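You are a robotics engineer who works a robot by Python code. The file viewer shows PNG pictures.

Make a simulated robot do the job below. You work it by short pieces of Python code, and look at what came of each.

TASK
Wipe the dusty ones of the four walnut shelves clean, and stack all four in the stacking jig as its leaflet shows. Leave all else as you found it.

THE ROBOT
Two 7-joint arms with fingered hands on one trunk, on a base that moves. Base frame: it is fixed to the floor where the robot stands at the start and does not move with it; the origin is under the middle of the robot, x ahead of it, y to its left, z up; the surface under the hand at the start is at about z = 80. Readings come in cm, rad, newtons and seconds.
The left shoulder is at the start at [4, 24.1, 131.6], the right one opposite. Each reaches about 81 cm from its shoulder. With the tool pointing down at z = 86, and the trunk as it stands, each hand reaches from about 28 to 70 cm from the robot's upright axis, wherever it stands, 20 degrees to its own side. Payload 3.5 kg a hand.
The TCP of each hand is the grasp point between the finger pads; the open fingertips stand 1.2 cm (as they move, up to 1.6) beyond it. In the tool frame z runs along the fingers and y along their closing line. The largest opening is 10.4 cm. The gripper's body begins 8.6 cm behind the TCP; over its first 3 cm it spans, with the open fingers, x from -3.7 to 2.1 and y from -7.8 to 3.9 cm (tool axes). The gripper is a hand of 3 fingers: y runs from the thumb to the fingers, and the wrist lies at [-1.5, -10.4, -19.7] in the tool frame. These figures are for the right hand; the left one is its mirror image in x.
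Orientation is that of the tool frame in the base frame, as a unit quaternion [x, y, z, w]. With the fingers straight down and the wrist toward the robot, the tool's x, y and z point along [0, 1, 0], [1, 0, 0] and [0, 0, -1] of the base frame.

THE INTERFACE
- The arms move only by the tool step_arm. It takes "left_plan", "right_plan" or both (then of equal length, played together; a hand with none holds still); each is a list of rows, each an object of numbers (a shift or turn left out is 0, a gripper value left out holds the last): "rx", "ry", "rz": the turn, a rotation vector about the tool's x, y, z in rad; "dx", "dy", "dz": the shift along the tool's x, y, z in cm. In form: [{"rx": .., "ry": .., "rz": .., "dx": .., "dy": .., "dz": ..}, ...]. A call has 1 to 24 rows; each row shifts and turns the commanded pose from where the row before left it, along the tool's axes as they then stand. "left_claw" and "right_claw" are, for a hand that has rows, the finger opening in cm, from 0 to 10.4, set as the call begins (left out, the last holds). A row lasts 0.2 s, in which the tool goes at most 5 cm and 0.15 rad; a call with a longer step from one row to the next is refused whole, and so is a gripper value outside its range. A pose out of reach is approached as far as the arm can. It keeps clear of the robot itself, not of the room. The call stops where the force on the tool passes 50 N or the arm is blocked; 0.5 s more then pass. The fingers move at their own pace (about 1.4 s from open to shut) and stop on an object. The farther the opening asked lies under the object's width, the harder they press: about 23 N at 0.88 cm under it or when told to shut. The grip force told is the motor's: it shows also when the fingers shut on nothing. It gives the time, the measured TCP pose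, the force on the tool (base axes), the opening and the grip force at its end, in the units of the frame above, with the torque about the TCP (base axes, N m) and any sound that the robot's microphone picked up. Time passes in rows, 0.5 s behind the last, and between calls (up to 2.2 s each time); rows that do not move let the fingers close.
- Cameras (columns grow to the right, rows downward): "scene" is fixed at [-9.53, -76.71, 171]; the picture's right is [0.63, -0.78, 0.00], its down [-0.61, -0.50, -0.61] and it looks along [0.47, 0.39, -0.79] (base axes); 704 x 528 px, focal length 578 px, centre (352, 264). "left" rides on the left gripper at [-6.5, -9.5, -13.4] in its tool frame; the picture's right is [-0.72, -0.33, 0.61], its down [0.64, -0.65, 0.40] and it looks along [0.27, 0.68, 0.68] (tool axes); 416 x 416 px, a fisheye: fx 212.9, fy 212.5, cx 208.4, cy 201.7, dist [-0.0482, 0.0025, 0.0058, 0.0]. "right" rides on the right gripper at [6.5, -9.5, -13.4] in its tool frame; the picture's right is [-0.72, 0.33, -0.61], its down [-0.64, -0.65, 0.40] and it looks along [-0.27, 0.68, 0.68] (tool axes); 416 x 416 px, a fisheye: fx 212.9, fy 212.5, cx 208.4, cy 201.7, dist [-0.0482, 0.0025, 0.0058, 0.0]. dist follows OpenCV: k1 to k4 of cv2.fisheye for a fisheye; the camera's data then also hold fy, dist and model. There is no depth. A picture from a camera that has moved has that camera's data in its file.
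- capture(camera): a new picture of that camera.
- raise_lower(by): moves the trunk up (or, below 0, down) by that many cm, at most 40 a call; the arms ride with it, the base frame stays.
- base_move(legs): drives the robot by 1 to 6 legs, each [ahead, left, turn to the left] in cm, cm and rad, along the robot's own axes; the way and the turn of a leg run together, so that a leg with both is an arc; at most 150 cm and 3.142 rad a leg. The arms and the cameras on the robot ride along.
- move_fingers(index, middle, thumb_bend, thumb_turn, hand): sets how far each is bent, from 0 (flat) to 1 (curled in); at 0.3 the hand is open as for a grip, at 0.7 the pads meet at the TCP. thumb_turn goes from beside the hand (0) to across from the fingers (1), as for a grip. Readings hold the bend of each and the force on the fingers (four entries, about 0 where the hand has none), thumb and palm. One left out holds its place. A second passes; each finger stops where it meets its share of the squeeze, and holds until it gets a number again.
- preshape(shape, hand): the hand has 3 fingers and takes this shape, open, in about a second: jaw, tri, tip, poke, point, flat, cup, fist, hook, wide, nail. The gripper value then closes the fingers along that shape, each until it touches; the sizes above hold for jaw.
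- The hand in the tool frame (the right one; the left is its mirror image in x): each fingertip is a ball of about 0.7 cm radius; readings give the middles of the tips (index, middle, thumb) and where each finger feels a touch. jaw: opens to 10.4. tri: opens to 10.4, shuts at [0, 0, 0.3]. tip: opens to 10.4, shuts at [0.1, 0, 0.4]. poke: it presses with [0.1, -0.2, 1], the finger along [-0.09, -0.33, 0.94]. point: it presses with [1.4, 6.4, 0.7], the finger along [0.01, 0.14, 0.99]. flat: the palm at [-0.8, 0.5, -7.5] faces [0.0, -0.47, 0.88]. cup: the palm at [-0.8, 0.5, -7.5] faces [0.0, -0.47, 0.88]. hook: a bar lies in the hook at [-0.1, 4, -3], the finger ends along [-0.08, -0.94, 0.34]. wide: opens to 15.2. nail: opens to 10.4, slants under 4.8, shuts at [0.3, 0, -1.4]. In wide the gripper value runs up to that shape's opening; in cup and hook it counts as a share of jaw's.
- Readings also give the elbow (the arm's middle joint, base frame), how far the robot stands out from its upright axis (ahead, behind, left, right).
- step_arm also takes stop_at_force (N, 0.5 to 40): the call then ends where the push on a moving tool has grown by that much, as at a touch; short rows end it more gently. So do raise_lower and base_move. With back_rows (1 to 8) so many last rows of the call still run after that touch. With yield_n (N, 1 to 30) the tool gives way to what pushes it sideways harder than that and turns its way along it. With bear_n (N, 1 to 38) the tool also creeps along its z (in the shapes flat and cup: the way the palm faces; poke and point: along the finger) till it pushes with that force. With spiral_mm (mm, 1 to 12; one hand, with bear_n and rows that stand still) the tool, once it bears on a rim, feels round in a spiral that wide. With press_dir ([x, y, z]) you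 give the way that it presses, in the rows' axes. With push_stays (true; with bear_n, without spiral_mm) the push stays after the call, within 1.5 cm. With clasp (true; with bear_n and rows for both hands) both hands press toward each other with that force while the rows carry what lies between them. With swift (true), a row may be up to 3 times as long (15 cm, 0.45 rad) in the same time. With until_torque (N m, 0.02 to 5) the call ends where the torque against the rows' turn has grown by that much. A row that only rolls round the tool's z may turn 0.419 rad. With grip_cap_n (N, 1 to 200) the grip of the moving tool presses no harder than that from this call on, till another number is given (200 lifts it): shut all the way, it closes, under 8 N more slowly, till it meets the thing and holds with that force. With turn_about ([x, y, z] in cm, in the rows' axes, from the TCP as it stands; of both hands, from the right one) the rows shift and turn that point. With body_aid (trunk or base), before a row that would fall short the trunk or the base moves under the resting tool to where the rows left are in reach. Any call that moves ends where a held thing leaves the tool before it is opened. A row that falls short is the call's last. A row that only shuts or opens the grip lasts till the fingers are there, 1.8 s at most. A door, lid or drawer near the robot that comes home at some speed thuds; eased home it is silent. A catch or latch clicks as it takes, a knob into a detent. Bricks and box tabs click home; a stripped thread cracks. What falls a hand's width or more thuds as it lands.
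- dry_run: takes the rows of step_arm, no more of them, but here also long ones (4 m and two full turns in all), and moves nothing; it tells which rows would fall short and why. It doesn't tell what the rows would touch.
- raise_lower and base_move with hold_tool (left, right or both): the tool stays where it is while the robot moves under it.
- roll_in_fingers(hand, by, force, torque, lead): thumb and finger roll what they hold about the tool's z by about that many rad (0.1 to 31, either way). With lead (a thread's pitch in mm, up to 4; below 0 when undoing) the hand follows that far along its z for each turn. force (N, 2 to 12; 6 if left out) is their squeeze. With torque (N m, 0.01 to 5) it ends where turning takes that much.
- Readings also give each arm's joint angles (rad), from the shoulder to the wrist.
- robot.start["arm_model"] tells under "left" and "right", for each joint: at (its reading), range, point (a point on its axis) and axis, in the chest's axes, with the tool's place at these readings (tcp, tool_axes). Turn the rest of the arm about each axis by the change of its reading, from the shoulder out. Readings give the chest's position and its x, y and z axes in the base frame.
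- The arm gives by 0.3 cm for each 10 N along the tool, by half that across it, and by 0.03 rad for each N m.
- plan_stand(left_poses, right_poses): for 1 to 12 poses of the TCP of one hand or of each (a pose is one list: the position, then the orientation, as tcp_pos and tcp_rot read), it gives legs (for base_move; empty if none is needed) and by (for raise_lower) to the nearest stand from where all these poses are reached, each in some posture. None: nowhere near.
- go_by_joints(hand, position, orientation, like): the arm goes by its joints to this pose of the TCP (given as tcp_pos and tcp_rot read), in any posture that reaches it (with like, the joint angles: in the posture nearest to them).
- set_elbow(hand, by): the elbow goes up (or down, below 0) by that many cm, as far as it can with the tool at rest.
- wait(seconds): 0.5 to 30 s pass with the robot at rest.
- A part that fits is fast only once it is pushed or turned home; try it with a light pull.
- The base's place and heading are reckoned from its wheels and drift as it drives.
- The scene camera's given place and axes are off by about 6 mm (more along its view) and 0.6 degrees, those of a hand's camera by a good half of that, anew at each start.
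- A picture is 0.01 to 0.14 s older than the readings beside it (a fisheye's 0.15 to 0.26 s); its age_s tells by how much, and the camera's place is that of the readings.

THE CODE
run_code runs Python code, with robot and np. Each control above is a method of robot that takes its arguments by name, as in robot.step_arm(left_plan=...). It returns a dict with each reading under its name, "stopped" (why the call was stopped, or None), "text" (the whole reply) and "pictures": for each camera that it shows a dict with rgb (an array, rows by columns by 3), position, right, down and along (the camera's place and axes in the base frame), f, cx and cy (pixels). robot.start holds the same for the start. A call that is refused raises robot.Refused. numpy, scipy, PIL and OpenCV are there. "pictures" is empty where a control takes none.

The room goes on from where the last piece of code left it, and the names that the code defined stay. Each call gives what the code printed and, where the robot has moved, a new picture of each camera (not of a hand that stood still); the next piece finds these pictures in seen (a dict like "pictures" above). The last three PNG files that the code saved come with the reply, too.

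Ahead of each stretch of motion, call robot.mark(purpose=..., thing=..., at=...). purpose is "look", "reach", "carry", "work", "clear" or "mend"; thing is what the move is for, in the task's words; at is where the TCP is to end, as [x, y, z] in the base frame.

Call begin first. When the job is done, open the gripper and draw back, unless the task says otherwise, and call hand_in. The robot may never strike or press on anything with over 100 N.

Request:
begin()

```text
The code runs in /workdir/runs/start0.
clock: 0.0
left_tcp_pos: [47.28, -2.43, 111.92]
left_tcp_rot: [0.707, 0.707, 0.001, 0.0]
left_ft_force: [0.2, 0.2, 0.3]
left_wrist_torque: [0.01, -0.02, 0.01]
left_opening: 10.38
left_finger_force: 0.1
left_shape: jaw
left_bend: [0.3, 0.3, 0.3, 0.97]
left_finger forces: [0.0, 0.1, 0.1, 0.0, 0.1, 0.1]
left_fingertips: [[-0.63, 5.81, 0.34], [1.03, 5.97, 0.41], [0.13, -5.94, 0.1]]
left_joint angles: [0.852, -0.18, -0.726, 1.772, -0.037, -2.004, 0.728]
left_elbow: [26.52, 16.82, 112.67]
right_tcp_pos: [27.2, -40.19, 97.3]
right_tcp_rot: [0.706, 0.709, 0.001, -0.001]
right_ft_force: [-0.2, -0.1, -0.7]
right_wrist_torque: [0.01, -0.01, -0.03]
right_opening: 10.36
right_finger_force: 0.0
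right_shape: jaw
right_bend: [0.3, 0.3, 0.3, 0.97]
right_finger forces: [0.0, 0.1, 0.1, 0.0, 0.0, 0.1]
right_fingertips: [[0.55, 5.83, 0.3], [-1.08, 5.9, 0.39], [-0.03, -5.87, 0.2]]
right_joint angles: [-0.883, 0.794, 0.616, 2.41, 0.754, -0.981, 0.318]
right_elbow: [-10.83, -46.61, 117.94]
trunk travel left (down, up): [-41.1, 34.3]
robot x, y, heading: [0.14, 0.25, -0.001]
stands out: [54.8, 24.0, 30.2, 54.0]
chest position: [2.05, 0.05, 131.62]
chest axes: [[0.9984, 0.0, -0.0561], [0.0, 1.0, 0.0], [0.0561, 0.0, 0.9984]]
at 0 s; pictures: scene, right, left
```

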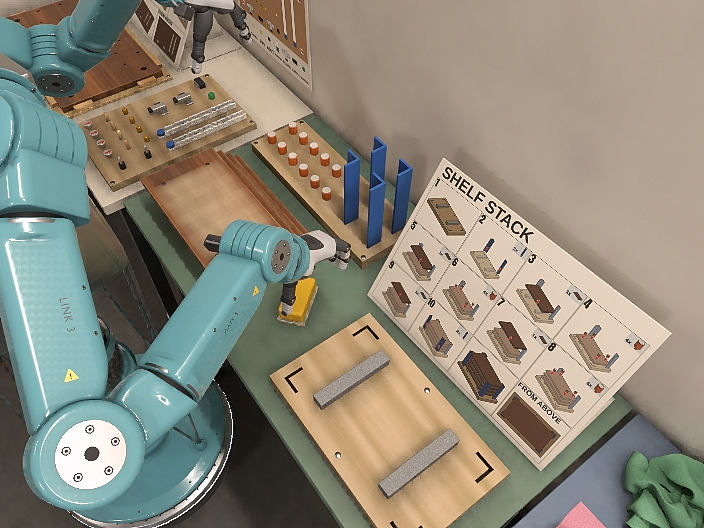

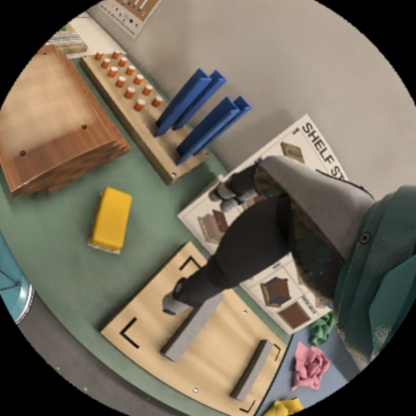

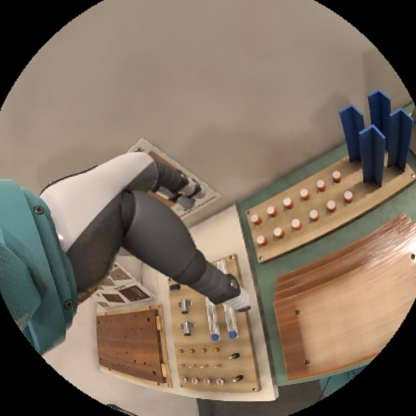

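```python
from PIL import Image
import cv2, json
st=robot.start
print(st.keys())
P=st['pictures']
for k,v in P.items():
    print(k,{a:b for a,b in v.items() if a!='rgb'})
def crop(img,box,s,name):
    im=Image.fromarray(img).crop(box)
    im=im.resize((int(im.width*s),int(im.height*s)),Image.LANCZOS); im.save(name)
sc=P['scene']['rgb']
crop(sc,(360,145,680,480),3.5,'leaf.png')
crop(sc,(120,100,430,340),3.8,'parts.png')
crop(sc,(250,300,530,528),4,'jig.png')
print(st['arm_model'])
```

```text
dict_keys(['stopped', 'text', 'clock', 'left_tcp_pos', 'left_tcp_rot', 'left_ft_force', 'left_wrist_torque', 'left_opening', 'left_finger_force', 'left_shape', 'left_bend', 'left_finger forces', 'left_fingertips', 'left_joint angles', 'left_elbow', 'right_tcp_pos', 'right_tcp_rot', 'right_ft_force', 'right_wrist_torque', 'right_opening', 'right_finger_force', 'right_shape', 'right_bend', 'right_finger forces', 'right_fingertips', 'right_joint angles', 'right_elbow', 'trunk travel left (down, up)', 'robot x, y, heading', 'stands out', 'chest position', 'chest axes', 'pictures', 'arm_model'])
scene {'position': array([ -9.53, -76.71, 171.  ]), 'right': array([ 0.6304, -0.7763,  0.    ]), 'down': array([-0.6146, -0.4991, -0.6109]), 'along': array([ 0.4742,  0.3851, -0.7917]), 'f': 577.8, 'cx': 352.0, 'cy': 264.0, 'age_s': 0.038}
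right {'position': array([ 17.81, -33.73, 110.57]), 'right': array([ 0.3279, -0.7175,  0.6145]), 'down': array([-0.6515, -0.6428, -0.4029]), 'along': array([ 0.684 , -0.2683, -0.6783]), 'f': 212.9, 'cx': 208.4, 'cy': 201.7, 'fy': 212.5, 'dist': array([-0.0482,  0.0025,  0.0058,  0.    ]), 'model': 'fisheye', 'age_s': 0.218}
left {'position': array([ 37.71,  -8.87, 125.37]), 'right': array([-0.3259, -0.7197, -0.613 ]), 'down': array([-0.6547,  0.6396, -0.4028]), 'along': array([ 0.682 ,  0.27  , -0.6797]), 'f': 212.9, 'cx': 208.4, 'cy': 201.7, 'fy': 212.5, 'dist': array([-0.0482,  0.0025,  0.0058,  0.    ]), 'model': 'fisheye', 'age_s': 0.231}
{'left': {'at': [0.85242, -0.17907, -0.72536, 1.77186, -0.03595, -2.00346, 0.7278], 'range': [[-1.15192, 2.96706], [-0.40143, 2.56563], [-2.56563, 2.56563], [0.03491, 2.51327], [-2.86234, 2.86234], [-2.00713, 2.00713], [-3.00197, 3.00197]], 'point': [[2.0, 17.35, 0.0], [2.0, 24.05, 0.0], [8.7, 22.44, -5.86], [25.5, 16.8, -17.69], [30.02, 10.54, -12.4], [34.71, -0.89, 1.95], [38.26, -0.89, -2.25]], 'axis': [[0.0, -1.0, 0.0], [0.6582, 0.0, 0.7529], [-0.7408, 0.1782, 0.6476], [-0.537, -0.7363, -0.4117], [-0.2474, 0.604, -0.7576], [-0.5076, -0.7468, -0.4297], [-0.6455, -0.0006, 0.7637]], 'slides': [False, False, False, False, False, False, False], 'tcp': [46.24, -2.39, -17.16], 'tool_axes': [[-0.0006, 1.0, 0.0003], [0.9984, 0.0006, 0.0559], [0.0559, 0.0003, -0.9984]]}, 'right': {'at': [-0.88401, 0.79378, 0.61523, 2.4103, 0.75416, -0.98, 0.3173], 'range': [[-1.15192, 2.96706], [-0.40143, 2.56563], [-2.56563, 2.56563], [0.03491, 2.51327], [-2.86234, 2.86234], [-2.00713, 2.00713], [-3.00197, 3.00197]], 'point': [[2.0, -17.35, 0.0], [2.0, -24.05, 0.0], [-2.91, -30.5, -4.02], [-11.95, -46.72, -14.48], [-2.63, -46.63, -15.38], [15.58, -41.7,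 -13.79], [19.12, -41.7, -18.0]], 'axis': [[0.0, -1.0, 0.0], [-0.6341, 0.0, 0.7732], [-0.5422, -0.7129, -0.4446], [0.0842, -0.5726, 0.8155], [0.9619, 0.2604, 0.0835], [0.2395, -0.9496, 0.2022], [0.6454, 0.0001, -0.7639]], 'slides': [False, False, False, False, False, False, False], 'tcp': [27.1, -40.2, -32.91], 'tool_axes': [[-0.0012, 1.0, -0.0009], [0.9984, 0.0012, 0.0557], [0.0557, -0.0008, -0.9984]]}}
at 0 s; pictures: leaf.png, parts.png, jig.png
```

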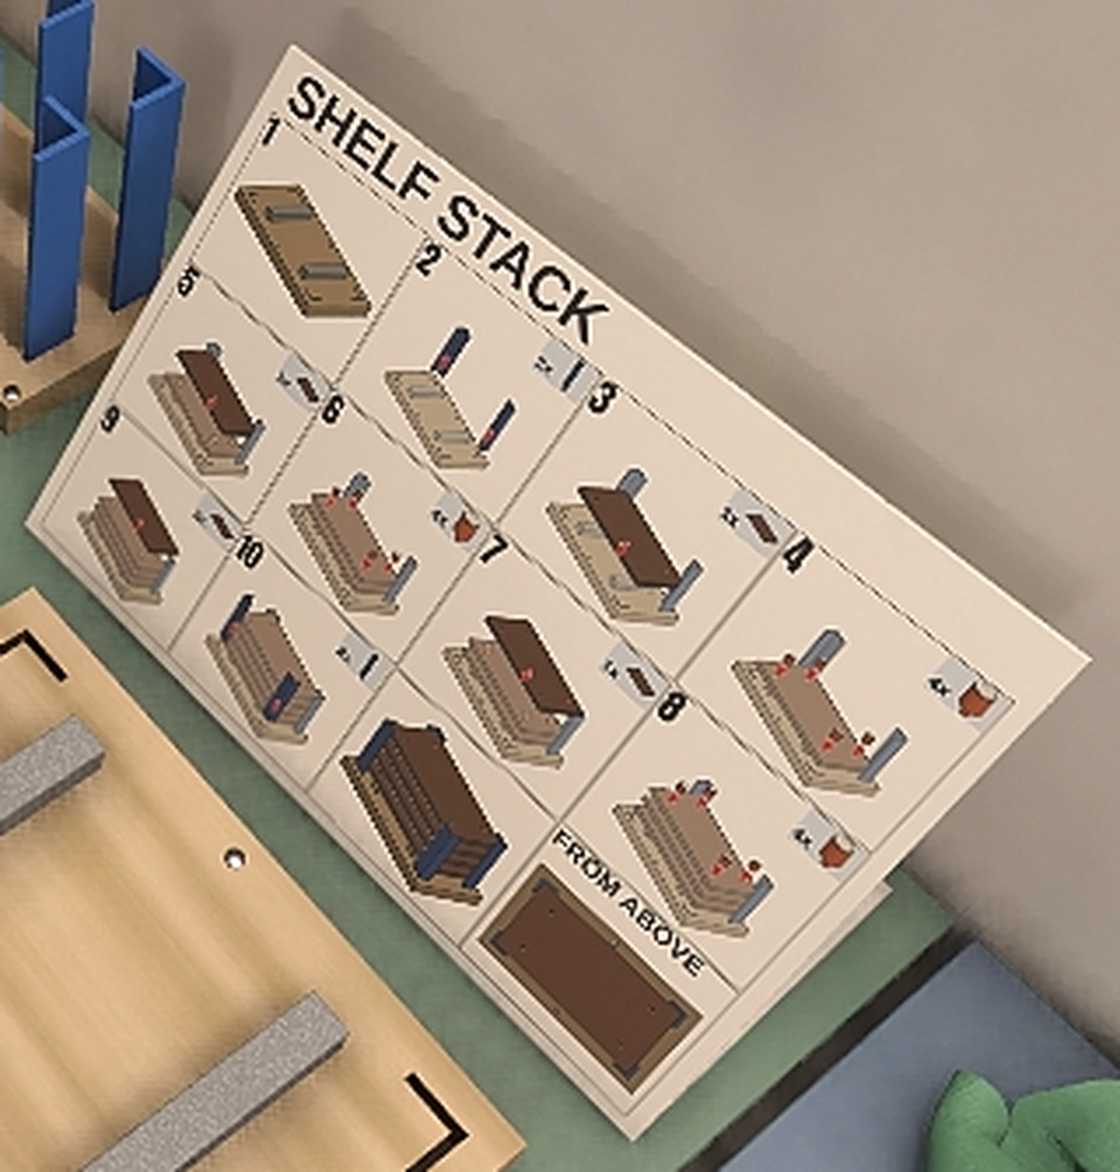

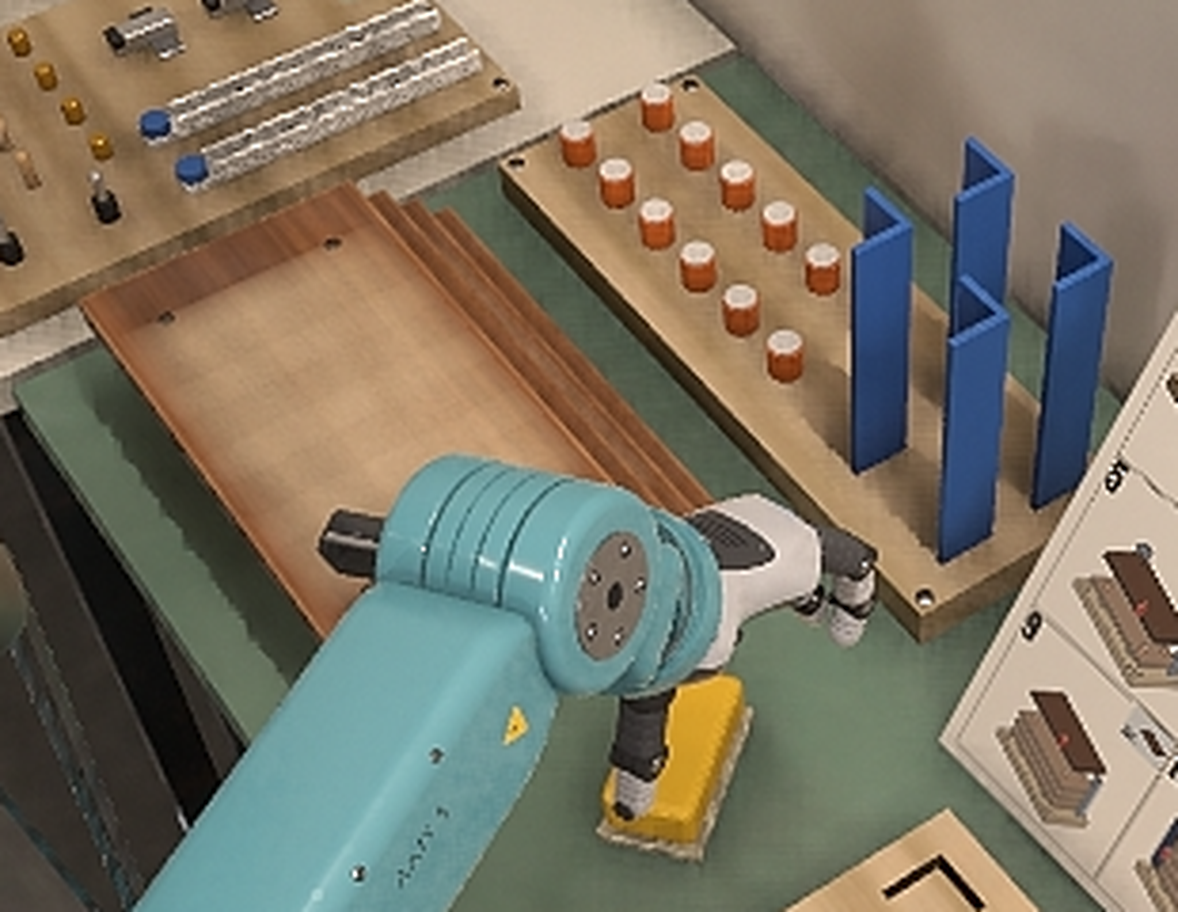

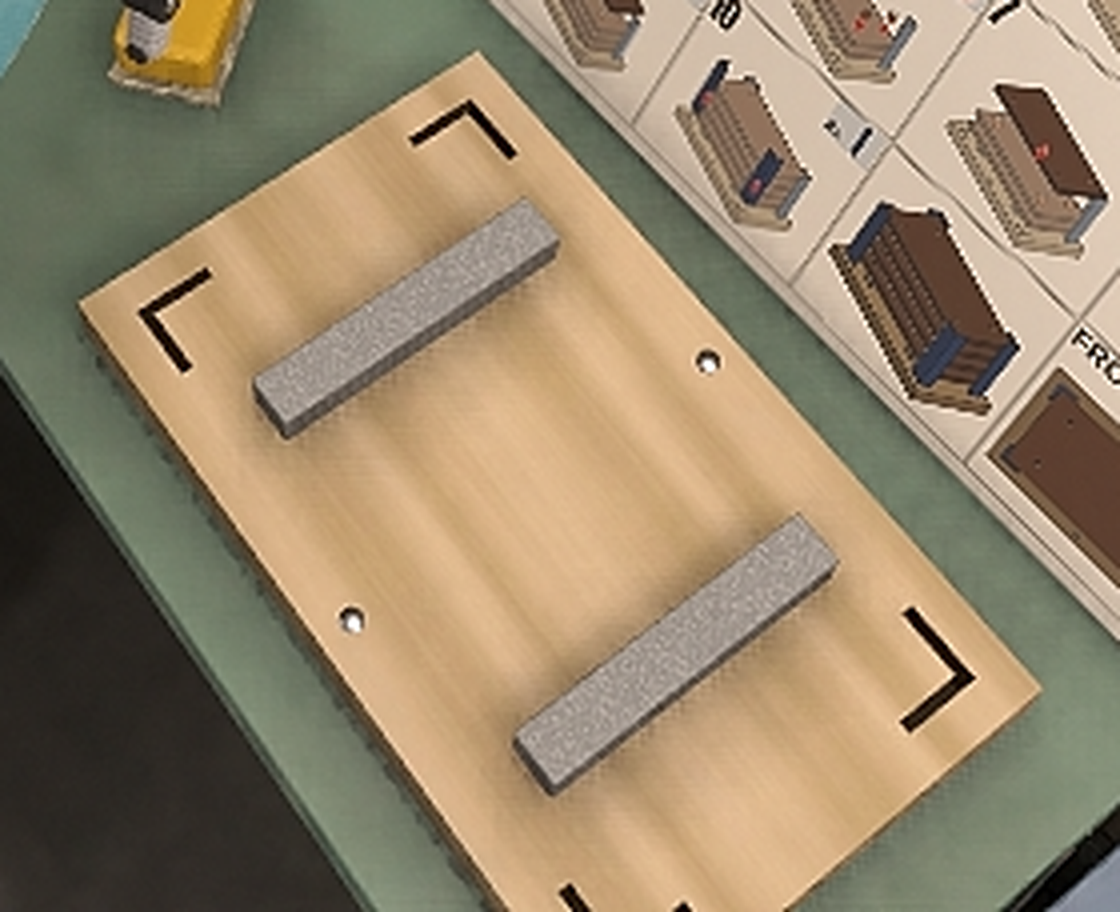

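```python
def avg(cam,n=6):
    ps=[robot.capture(camera=cam) for _ in range(n)]
    ps=[p['pictures'][cam] if 'pictures' in p else p for p in ps]
    p=dict(ps[0]); p['rgb']=np.mean([q['rgb'].astype(float) for q in ps],0).round().astype(np.uint8)
    return p
S0=avg('scene',10)
R0=avg('right',6); L0=avg('left',6)
src=np.float32([[360+292/3.5,145+43/3.5],[360+1092/3.5,145+658/3.5],[360+634/3.5,145+1140/3.5],[360+25/3.5,145+523/3.5]])
W,H=1600,1250
M=cv2.getPerspectiveTransform(src,np.float32([[0,0],[W,0],[W,H],[0,H]]))
out=cv2.warpPerspective(S0['rgb'],M,(W,H),flags=cv2.INTER_CUBIC)
Image.fromarray(out).save('leaf.png')
Image.fromarray(out[100:520,:]).resize((1600,420)).save('leaf1.png')
```

```text
at 0 s; pictures: leaf.png, leaf1.png
```

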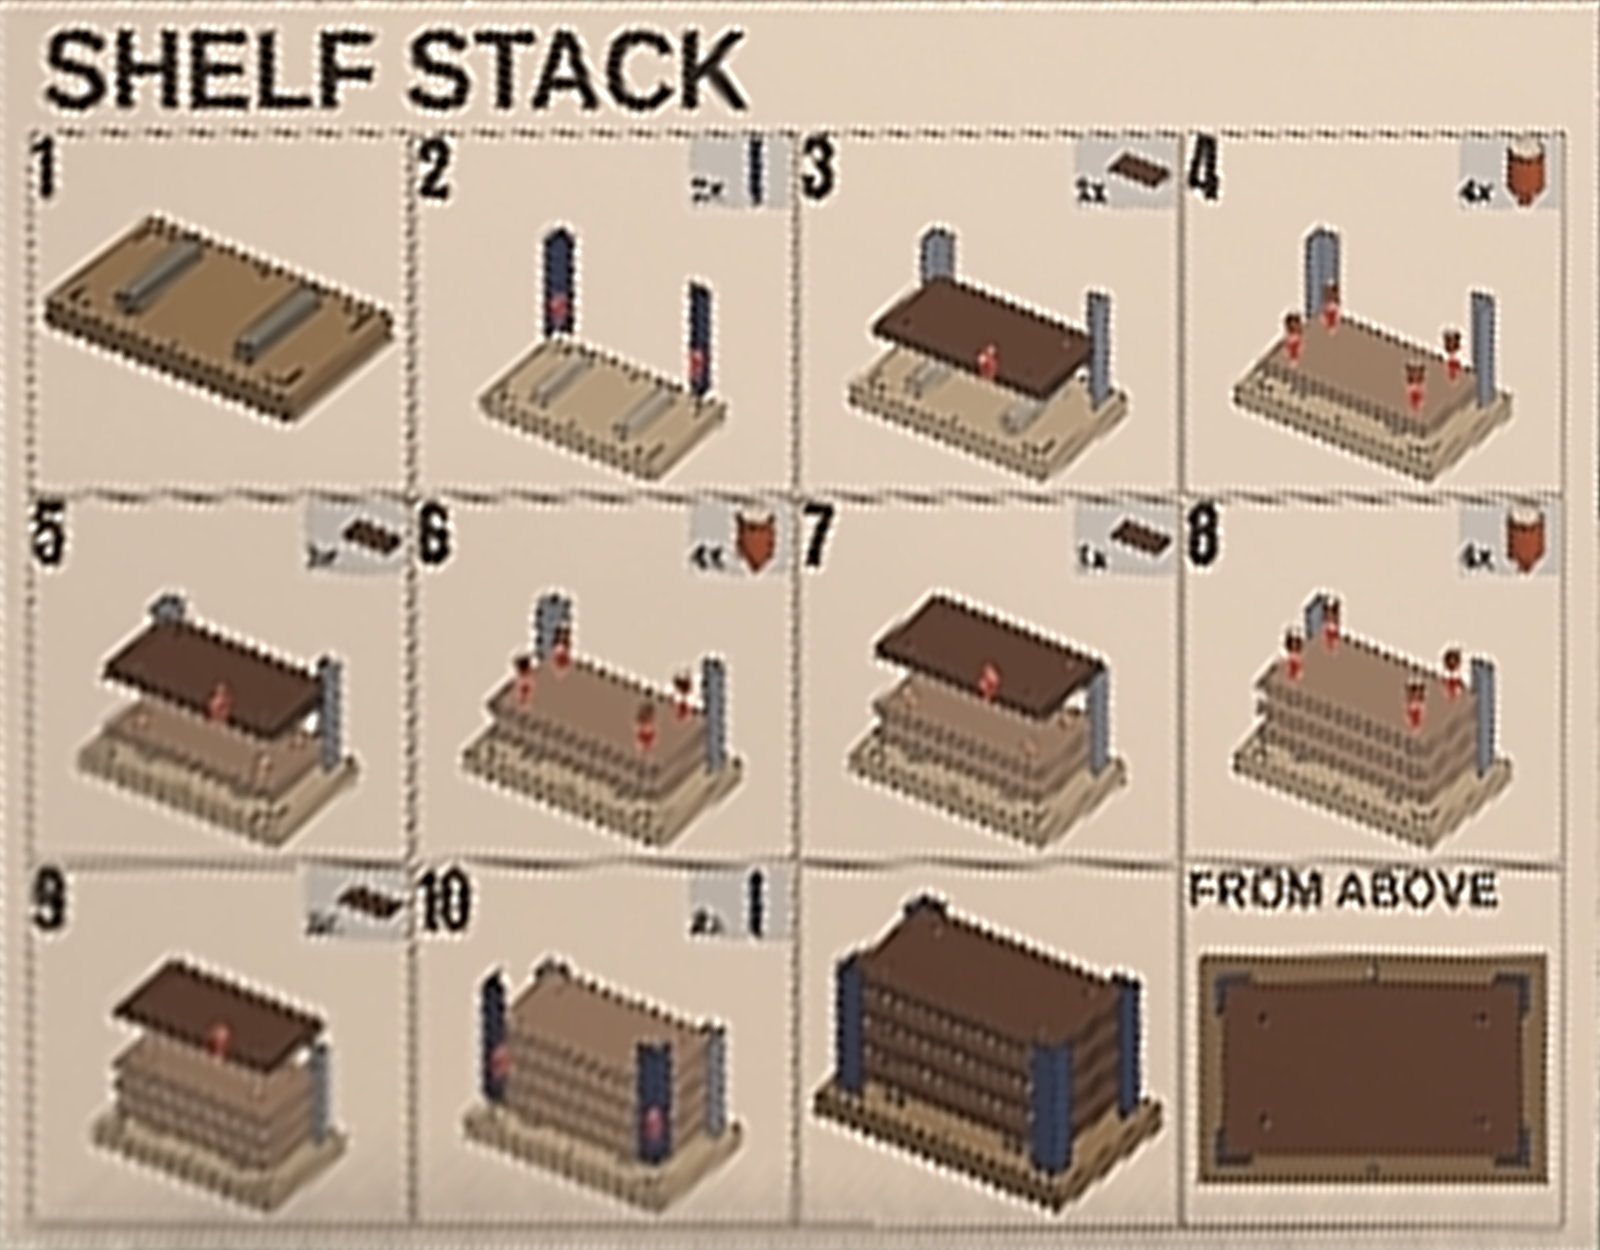

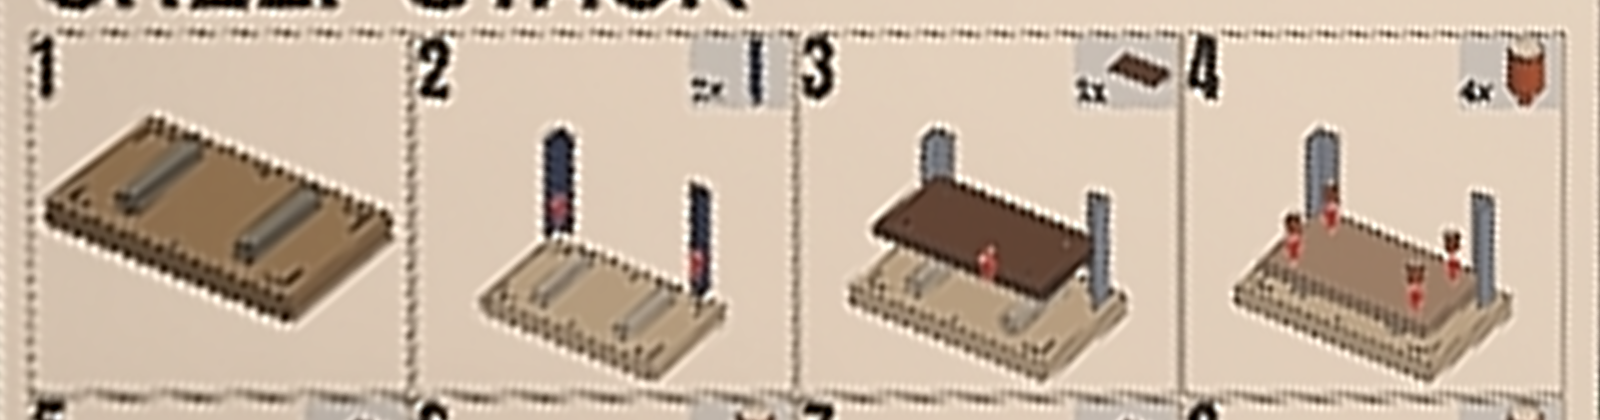

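```python
from scipy.spatial.transform import Rotation as Rot
from scipy.optimize import least_squares
def camR(p): return np.array([p['right'],p['down'],p['along']],float)
def proj(p,X):
    X=np.asarray(X,float); c=(X-p['position'])@camR(p).T
    if p.get('model')=='fisheye':
        r=np.hypot(c[...,0],c[...,1]); th=np.arctan2(r,c[...,2]); k=p['dist']
        td=th*(1+k[0]*th**2+k[1]*th**4+k[2]*th**6+k[3]*th**8)
        s=td/np.maximum(r,1e-9)
        return np.stack([p['cx']+p['f']*c[...,0]*s,p['cy']+p['fy']*c[...,1]*s],-1)
    return np.stack([p['cx']+p['f']*c[...,0]/c[...,2],p['cy']+p['f']*c[...,1]/c[...,2]],-1)
def ray(p,uv):
    u,v=uv
    if p.get('model')=='fisheye':
        x=(u-p['cx'])/p['f']; y=(v-p['cy'])/p['fy']; td=np.hypot(x,y); k=p['dist']; th=td
        for _ in range(30): th=td/(1+k[0]*th**2+k[1]*th**4+k[2]*th**6+k[3]*th**8)
        d=np.array([x/td*np.sin(th),y/td*np.sin(th),np.cos(th)])
    else:
        d=np.array([(u-p['cx'])/p['f'],(v-p['cy'])/p['f'],1.])
    d=d@camR(p); return d/np.linalg.norm(d)
def onz(p,uv,z):
    d=ray(p,uv); return p['position']+d*(z-p['position'][2])/d[2]
def tri(obs):
    A=np.zeros((3,3)); b=np.zeros(3)
    for p,uv in obs:
        d=ray(p,uv); Mx=np.eye(3)-np.outer(d,d); A+=Mx; b+=Mx@p['position']
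    X=np.linalg.solve(A,b)
    return X,[np.round(proj(p,X)-uv,1) for p,uv in obs]
def ortho(p,z,xr,yr,s=20,name=None,grid=5):
    # up = +x, left = +y
    xs=np.arange(xr[1],xr[0],-1/s); ys=np.arange(yr[1],yr[0],-1/s)
    Y,X=np.meshgrid(ys,xs); uv=proj(p,np.stack([X,Y,np.full_like(X,z)],-1)).astype(np.float32)
    o=cv2.remap(p['rgb'],uv[...,0],uv[...,1],cv2.INTER_CUBIC)
    if grid:
        for x in np.arange(np.ceil(xr[0]/grid)*grid,xr[1],grid):
            r=int(round((xr[1]-x)*s)); cv2.line(o,(0,r),(14,r),(0,255,255),1); cv2.putText(o,'%g'%x,(16,r+4),0,0.45,(0,255,255),1)
            for y in np.arange(np.ceil(yr[0]/grid)*grid,yr[1],grid):
                c=int(round((yr[1]-y)*s)); cv2.drawMarker(o,(c,r),(0,255,255),cv2.MARKER_CROSS,7,1)
        for y in np.arange(np.ceil(yr[0]/grid)*grid,yr[1],grid):
            c=int(round((yr[1]-y)*s)); cv2.line(o,(c,0),(c,14),(0,255,255),1); cv2.putText(o,'%g'%y,(c-12,28),0,0.45,(0,255,255),1)
    if name: Image.fromarray(o).save(name)
    return o
def zoom(p,box,s,name=None,pts=None,tick=10):
    img=p['rgb'] if isinstance(p,dict) else p
    x0,y0,x1,y1=box
    U,V=np.meshgrid((np.arange(int((x1-x0)*s)))/s+x0,(np.arange(int((y1-y0)*s)))/s+y0)
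    o=cv2.remap(img,U.astype(np.float32),V.astype(np.float32),cv2.INTER_CUBIC)
    if tick:
        for u in range(int(np.ceil(x0/tick)*tick),x1,tick):
            c=int((u-x0)*s); cv2.line(o,(c,0),(c,8),(0,255,255),1); cv2.putText(o,str(u),(c-12,20),0,0.38,(0,255,255),1)
        for v in range(int(np.ceil(y0/tick)*tick),y1,tick):
            r=int((v-y0)*s); cv2.line(o,(0,r),(8,r),(0,255,255),1); cv2.putText(o,str(v),(10,r+4),0,0.38,(0,255,255),1)
    if pts is not None:
        for q in pts: cv2.drawMarker(o,(int(round((q[0]-x0)*s)),int(round((q[1]-y0)*s))),(0,255,0),cv2.MARKER_CROSS,9,1)
    if name: Image.fromarray(o).save(name)
    return o
zoom(R0,(0,0,260,260),5,'r1.png'); zoom(L0,(216,70,416,400),4,'l1.png'); zoom(R0,(90,200,340,416),5,'r2.png')
```

```text
at 0 s; pictures: r1.png, l1.png, r2.png
```

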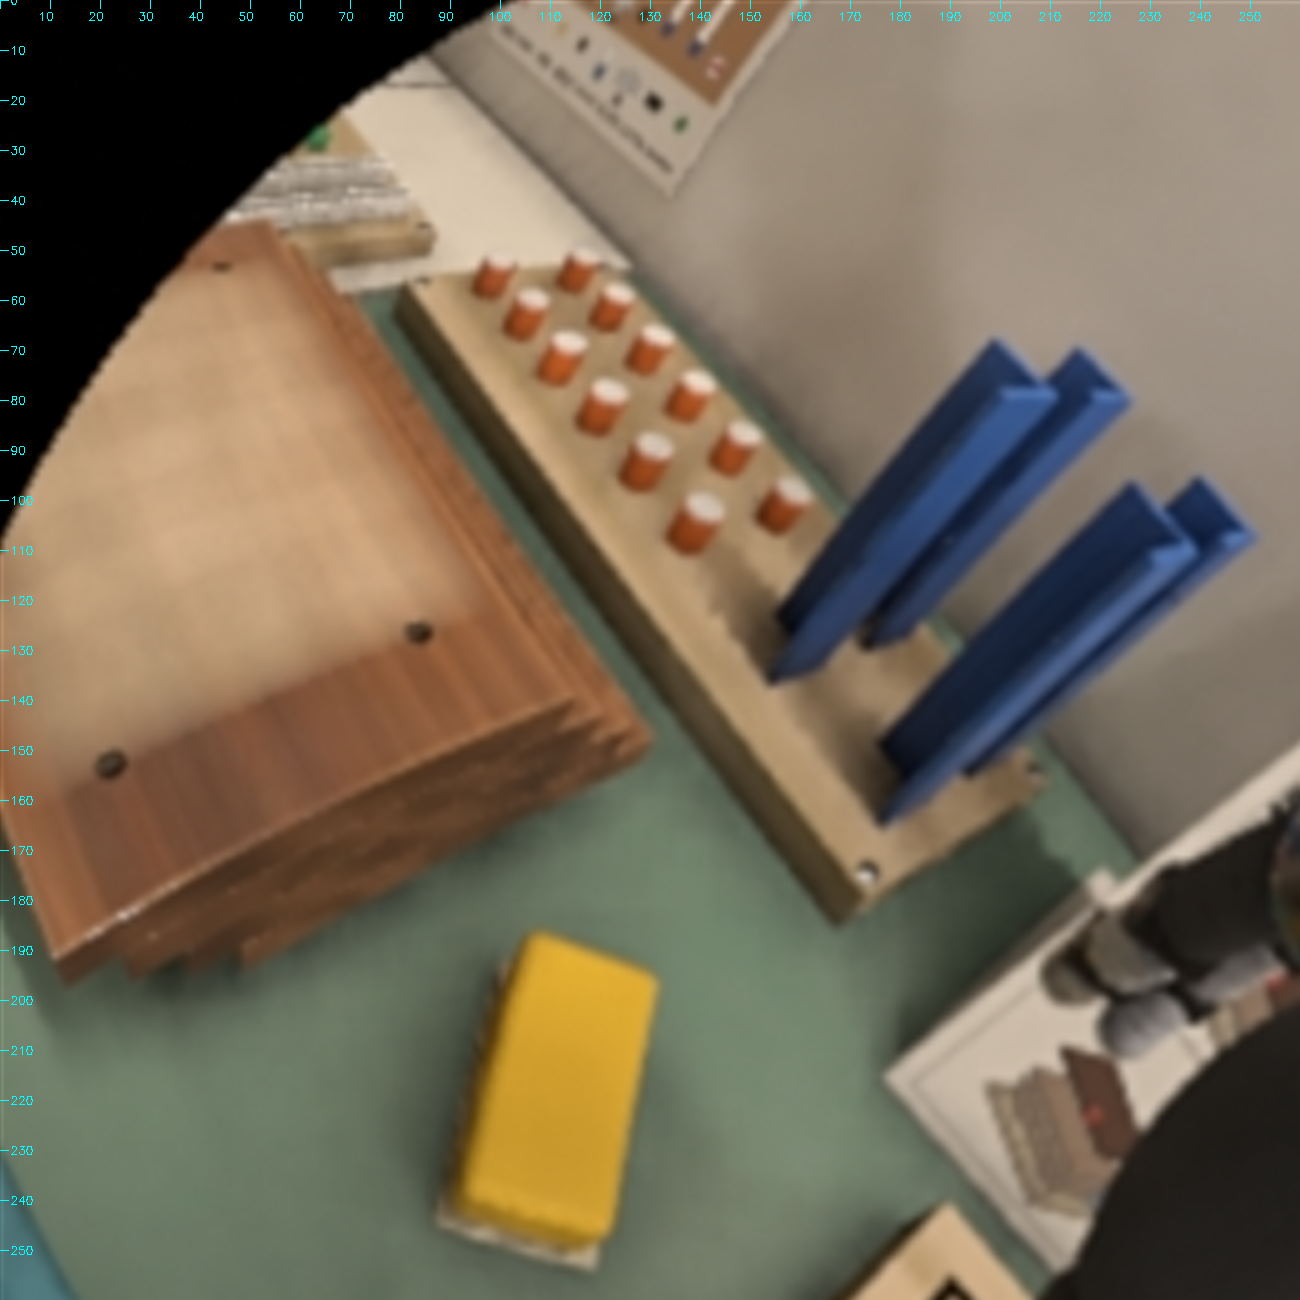

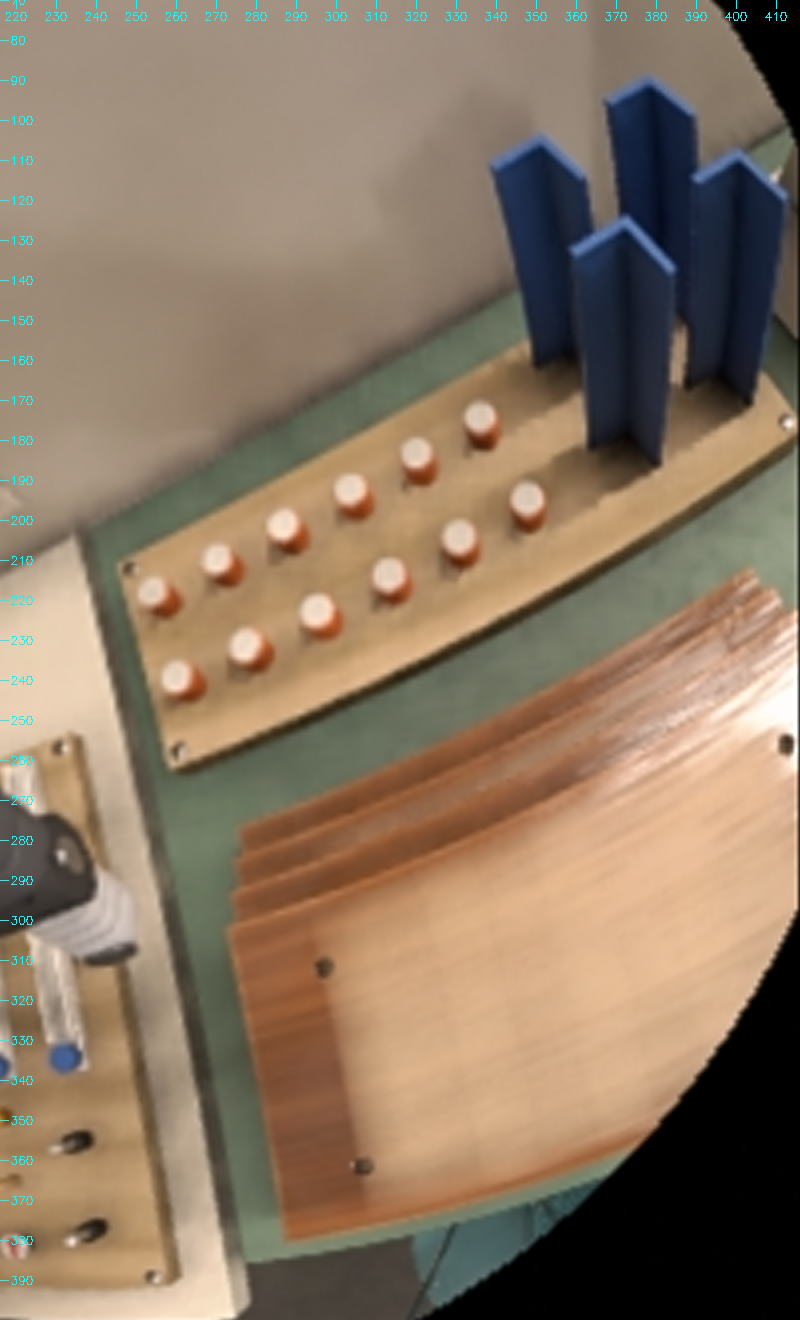

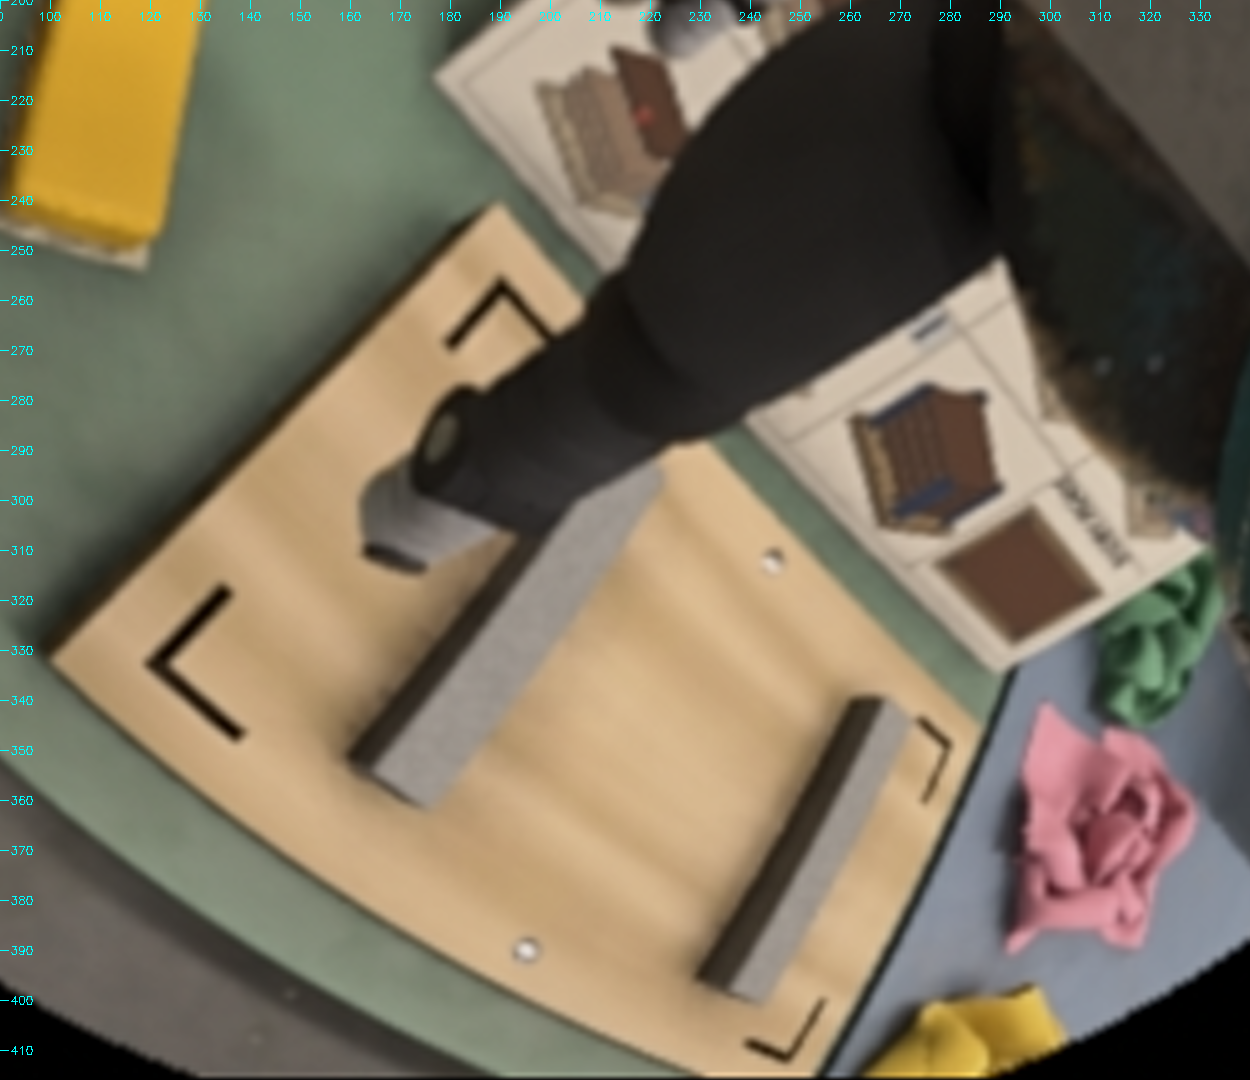

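```python
zoom(S0,(240,110,420,275),7,'s1.png'); zoom(S0,(130,135,330,335),6,'s2.png'); zoom(S0,(262,305,522,528),5,'s3.png')
```

```text
at 0 s; pictures: s1.png, s2.png, s3.png
```

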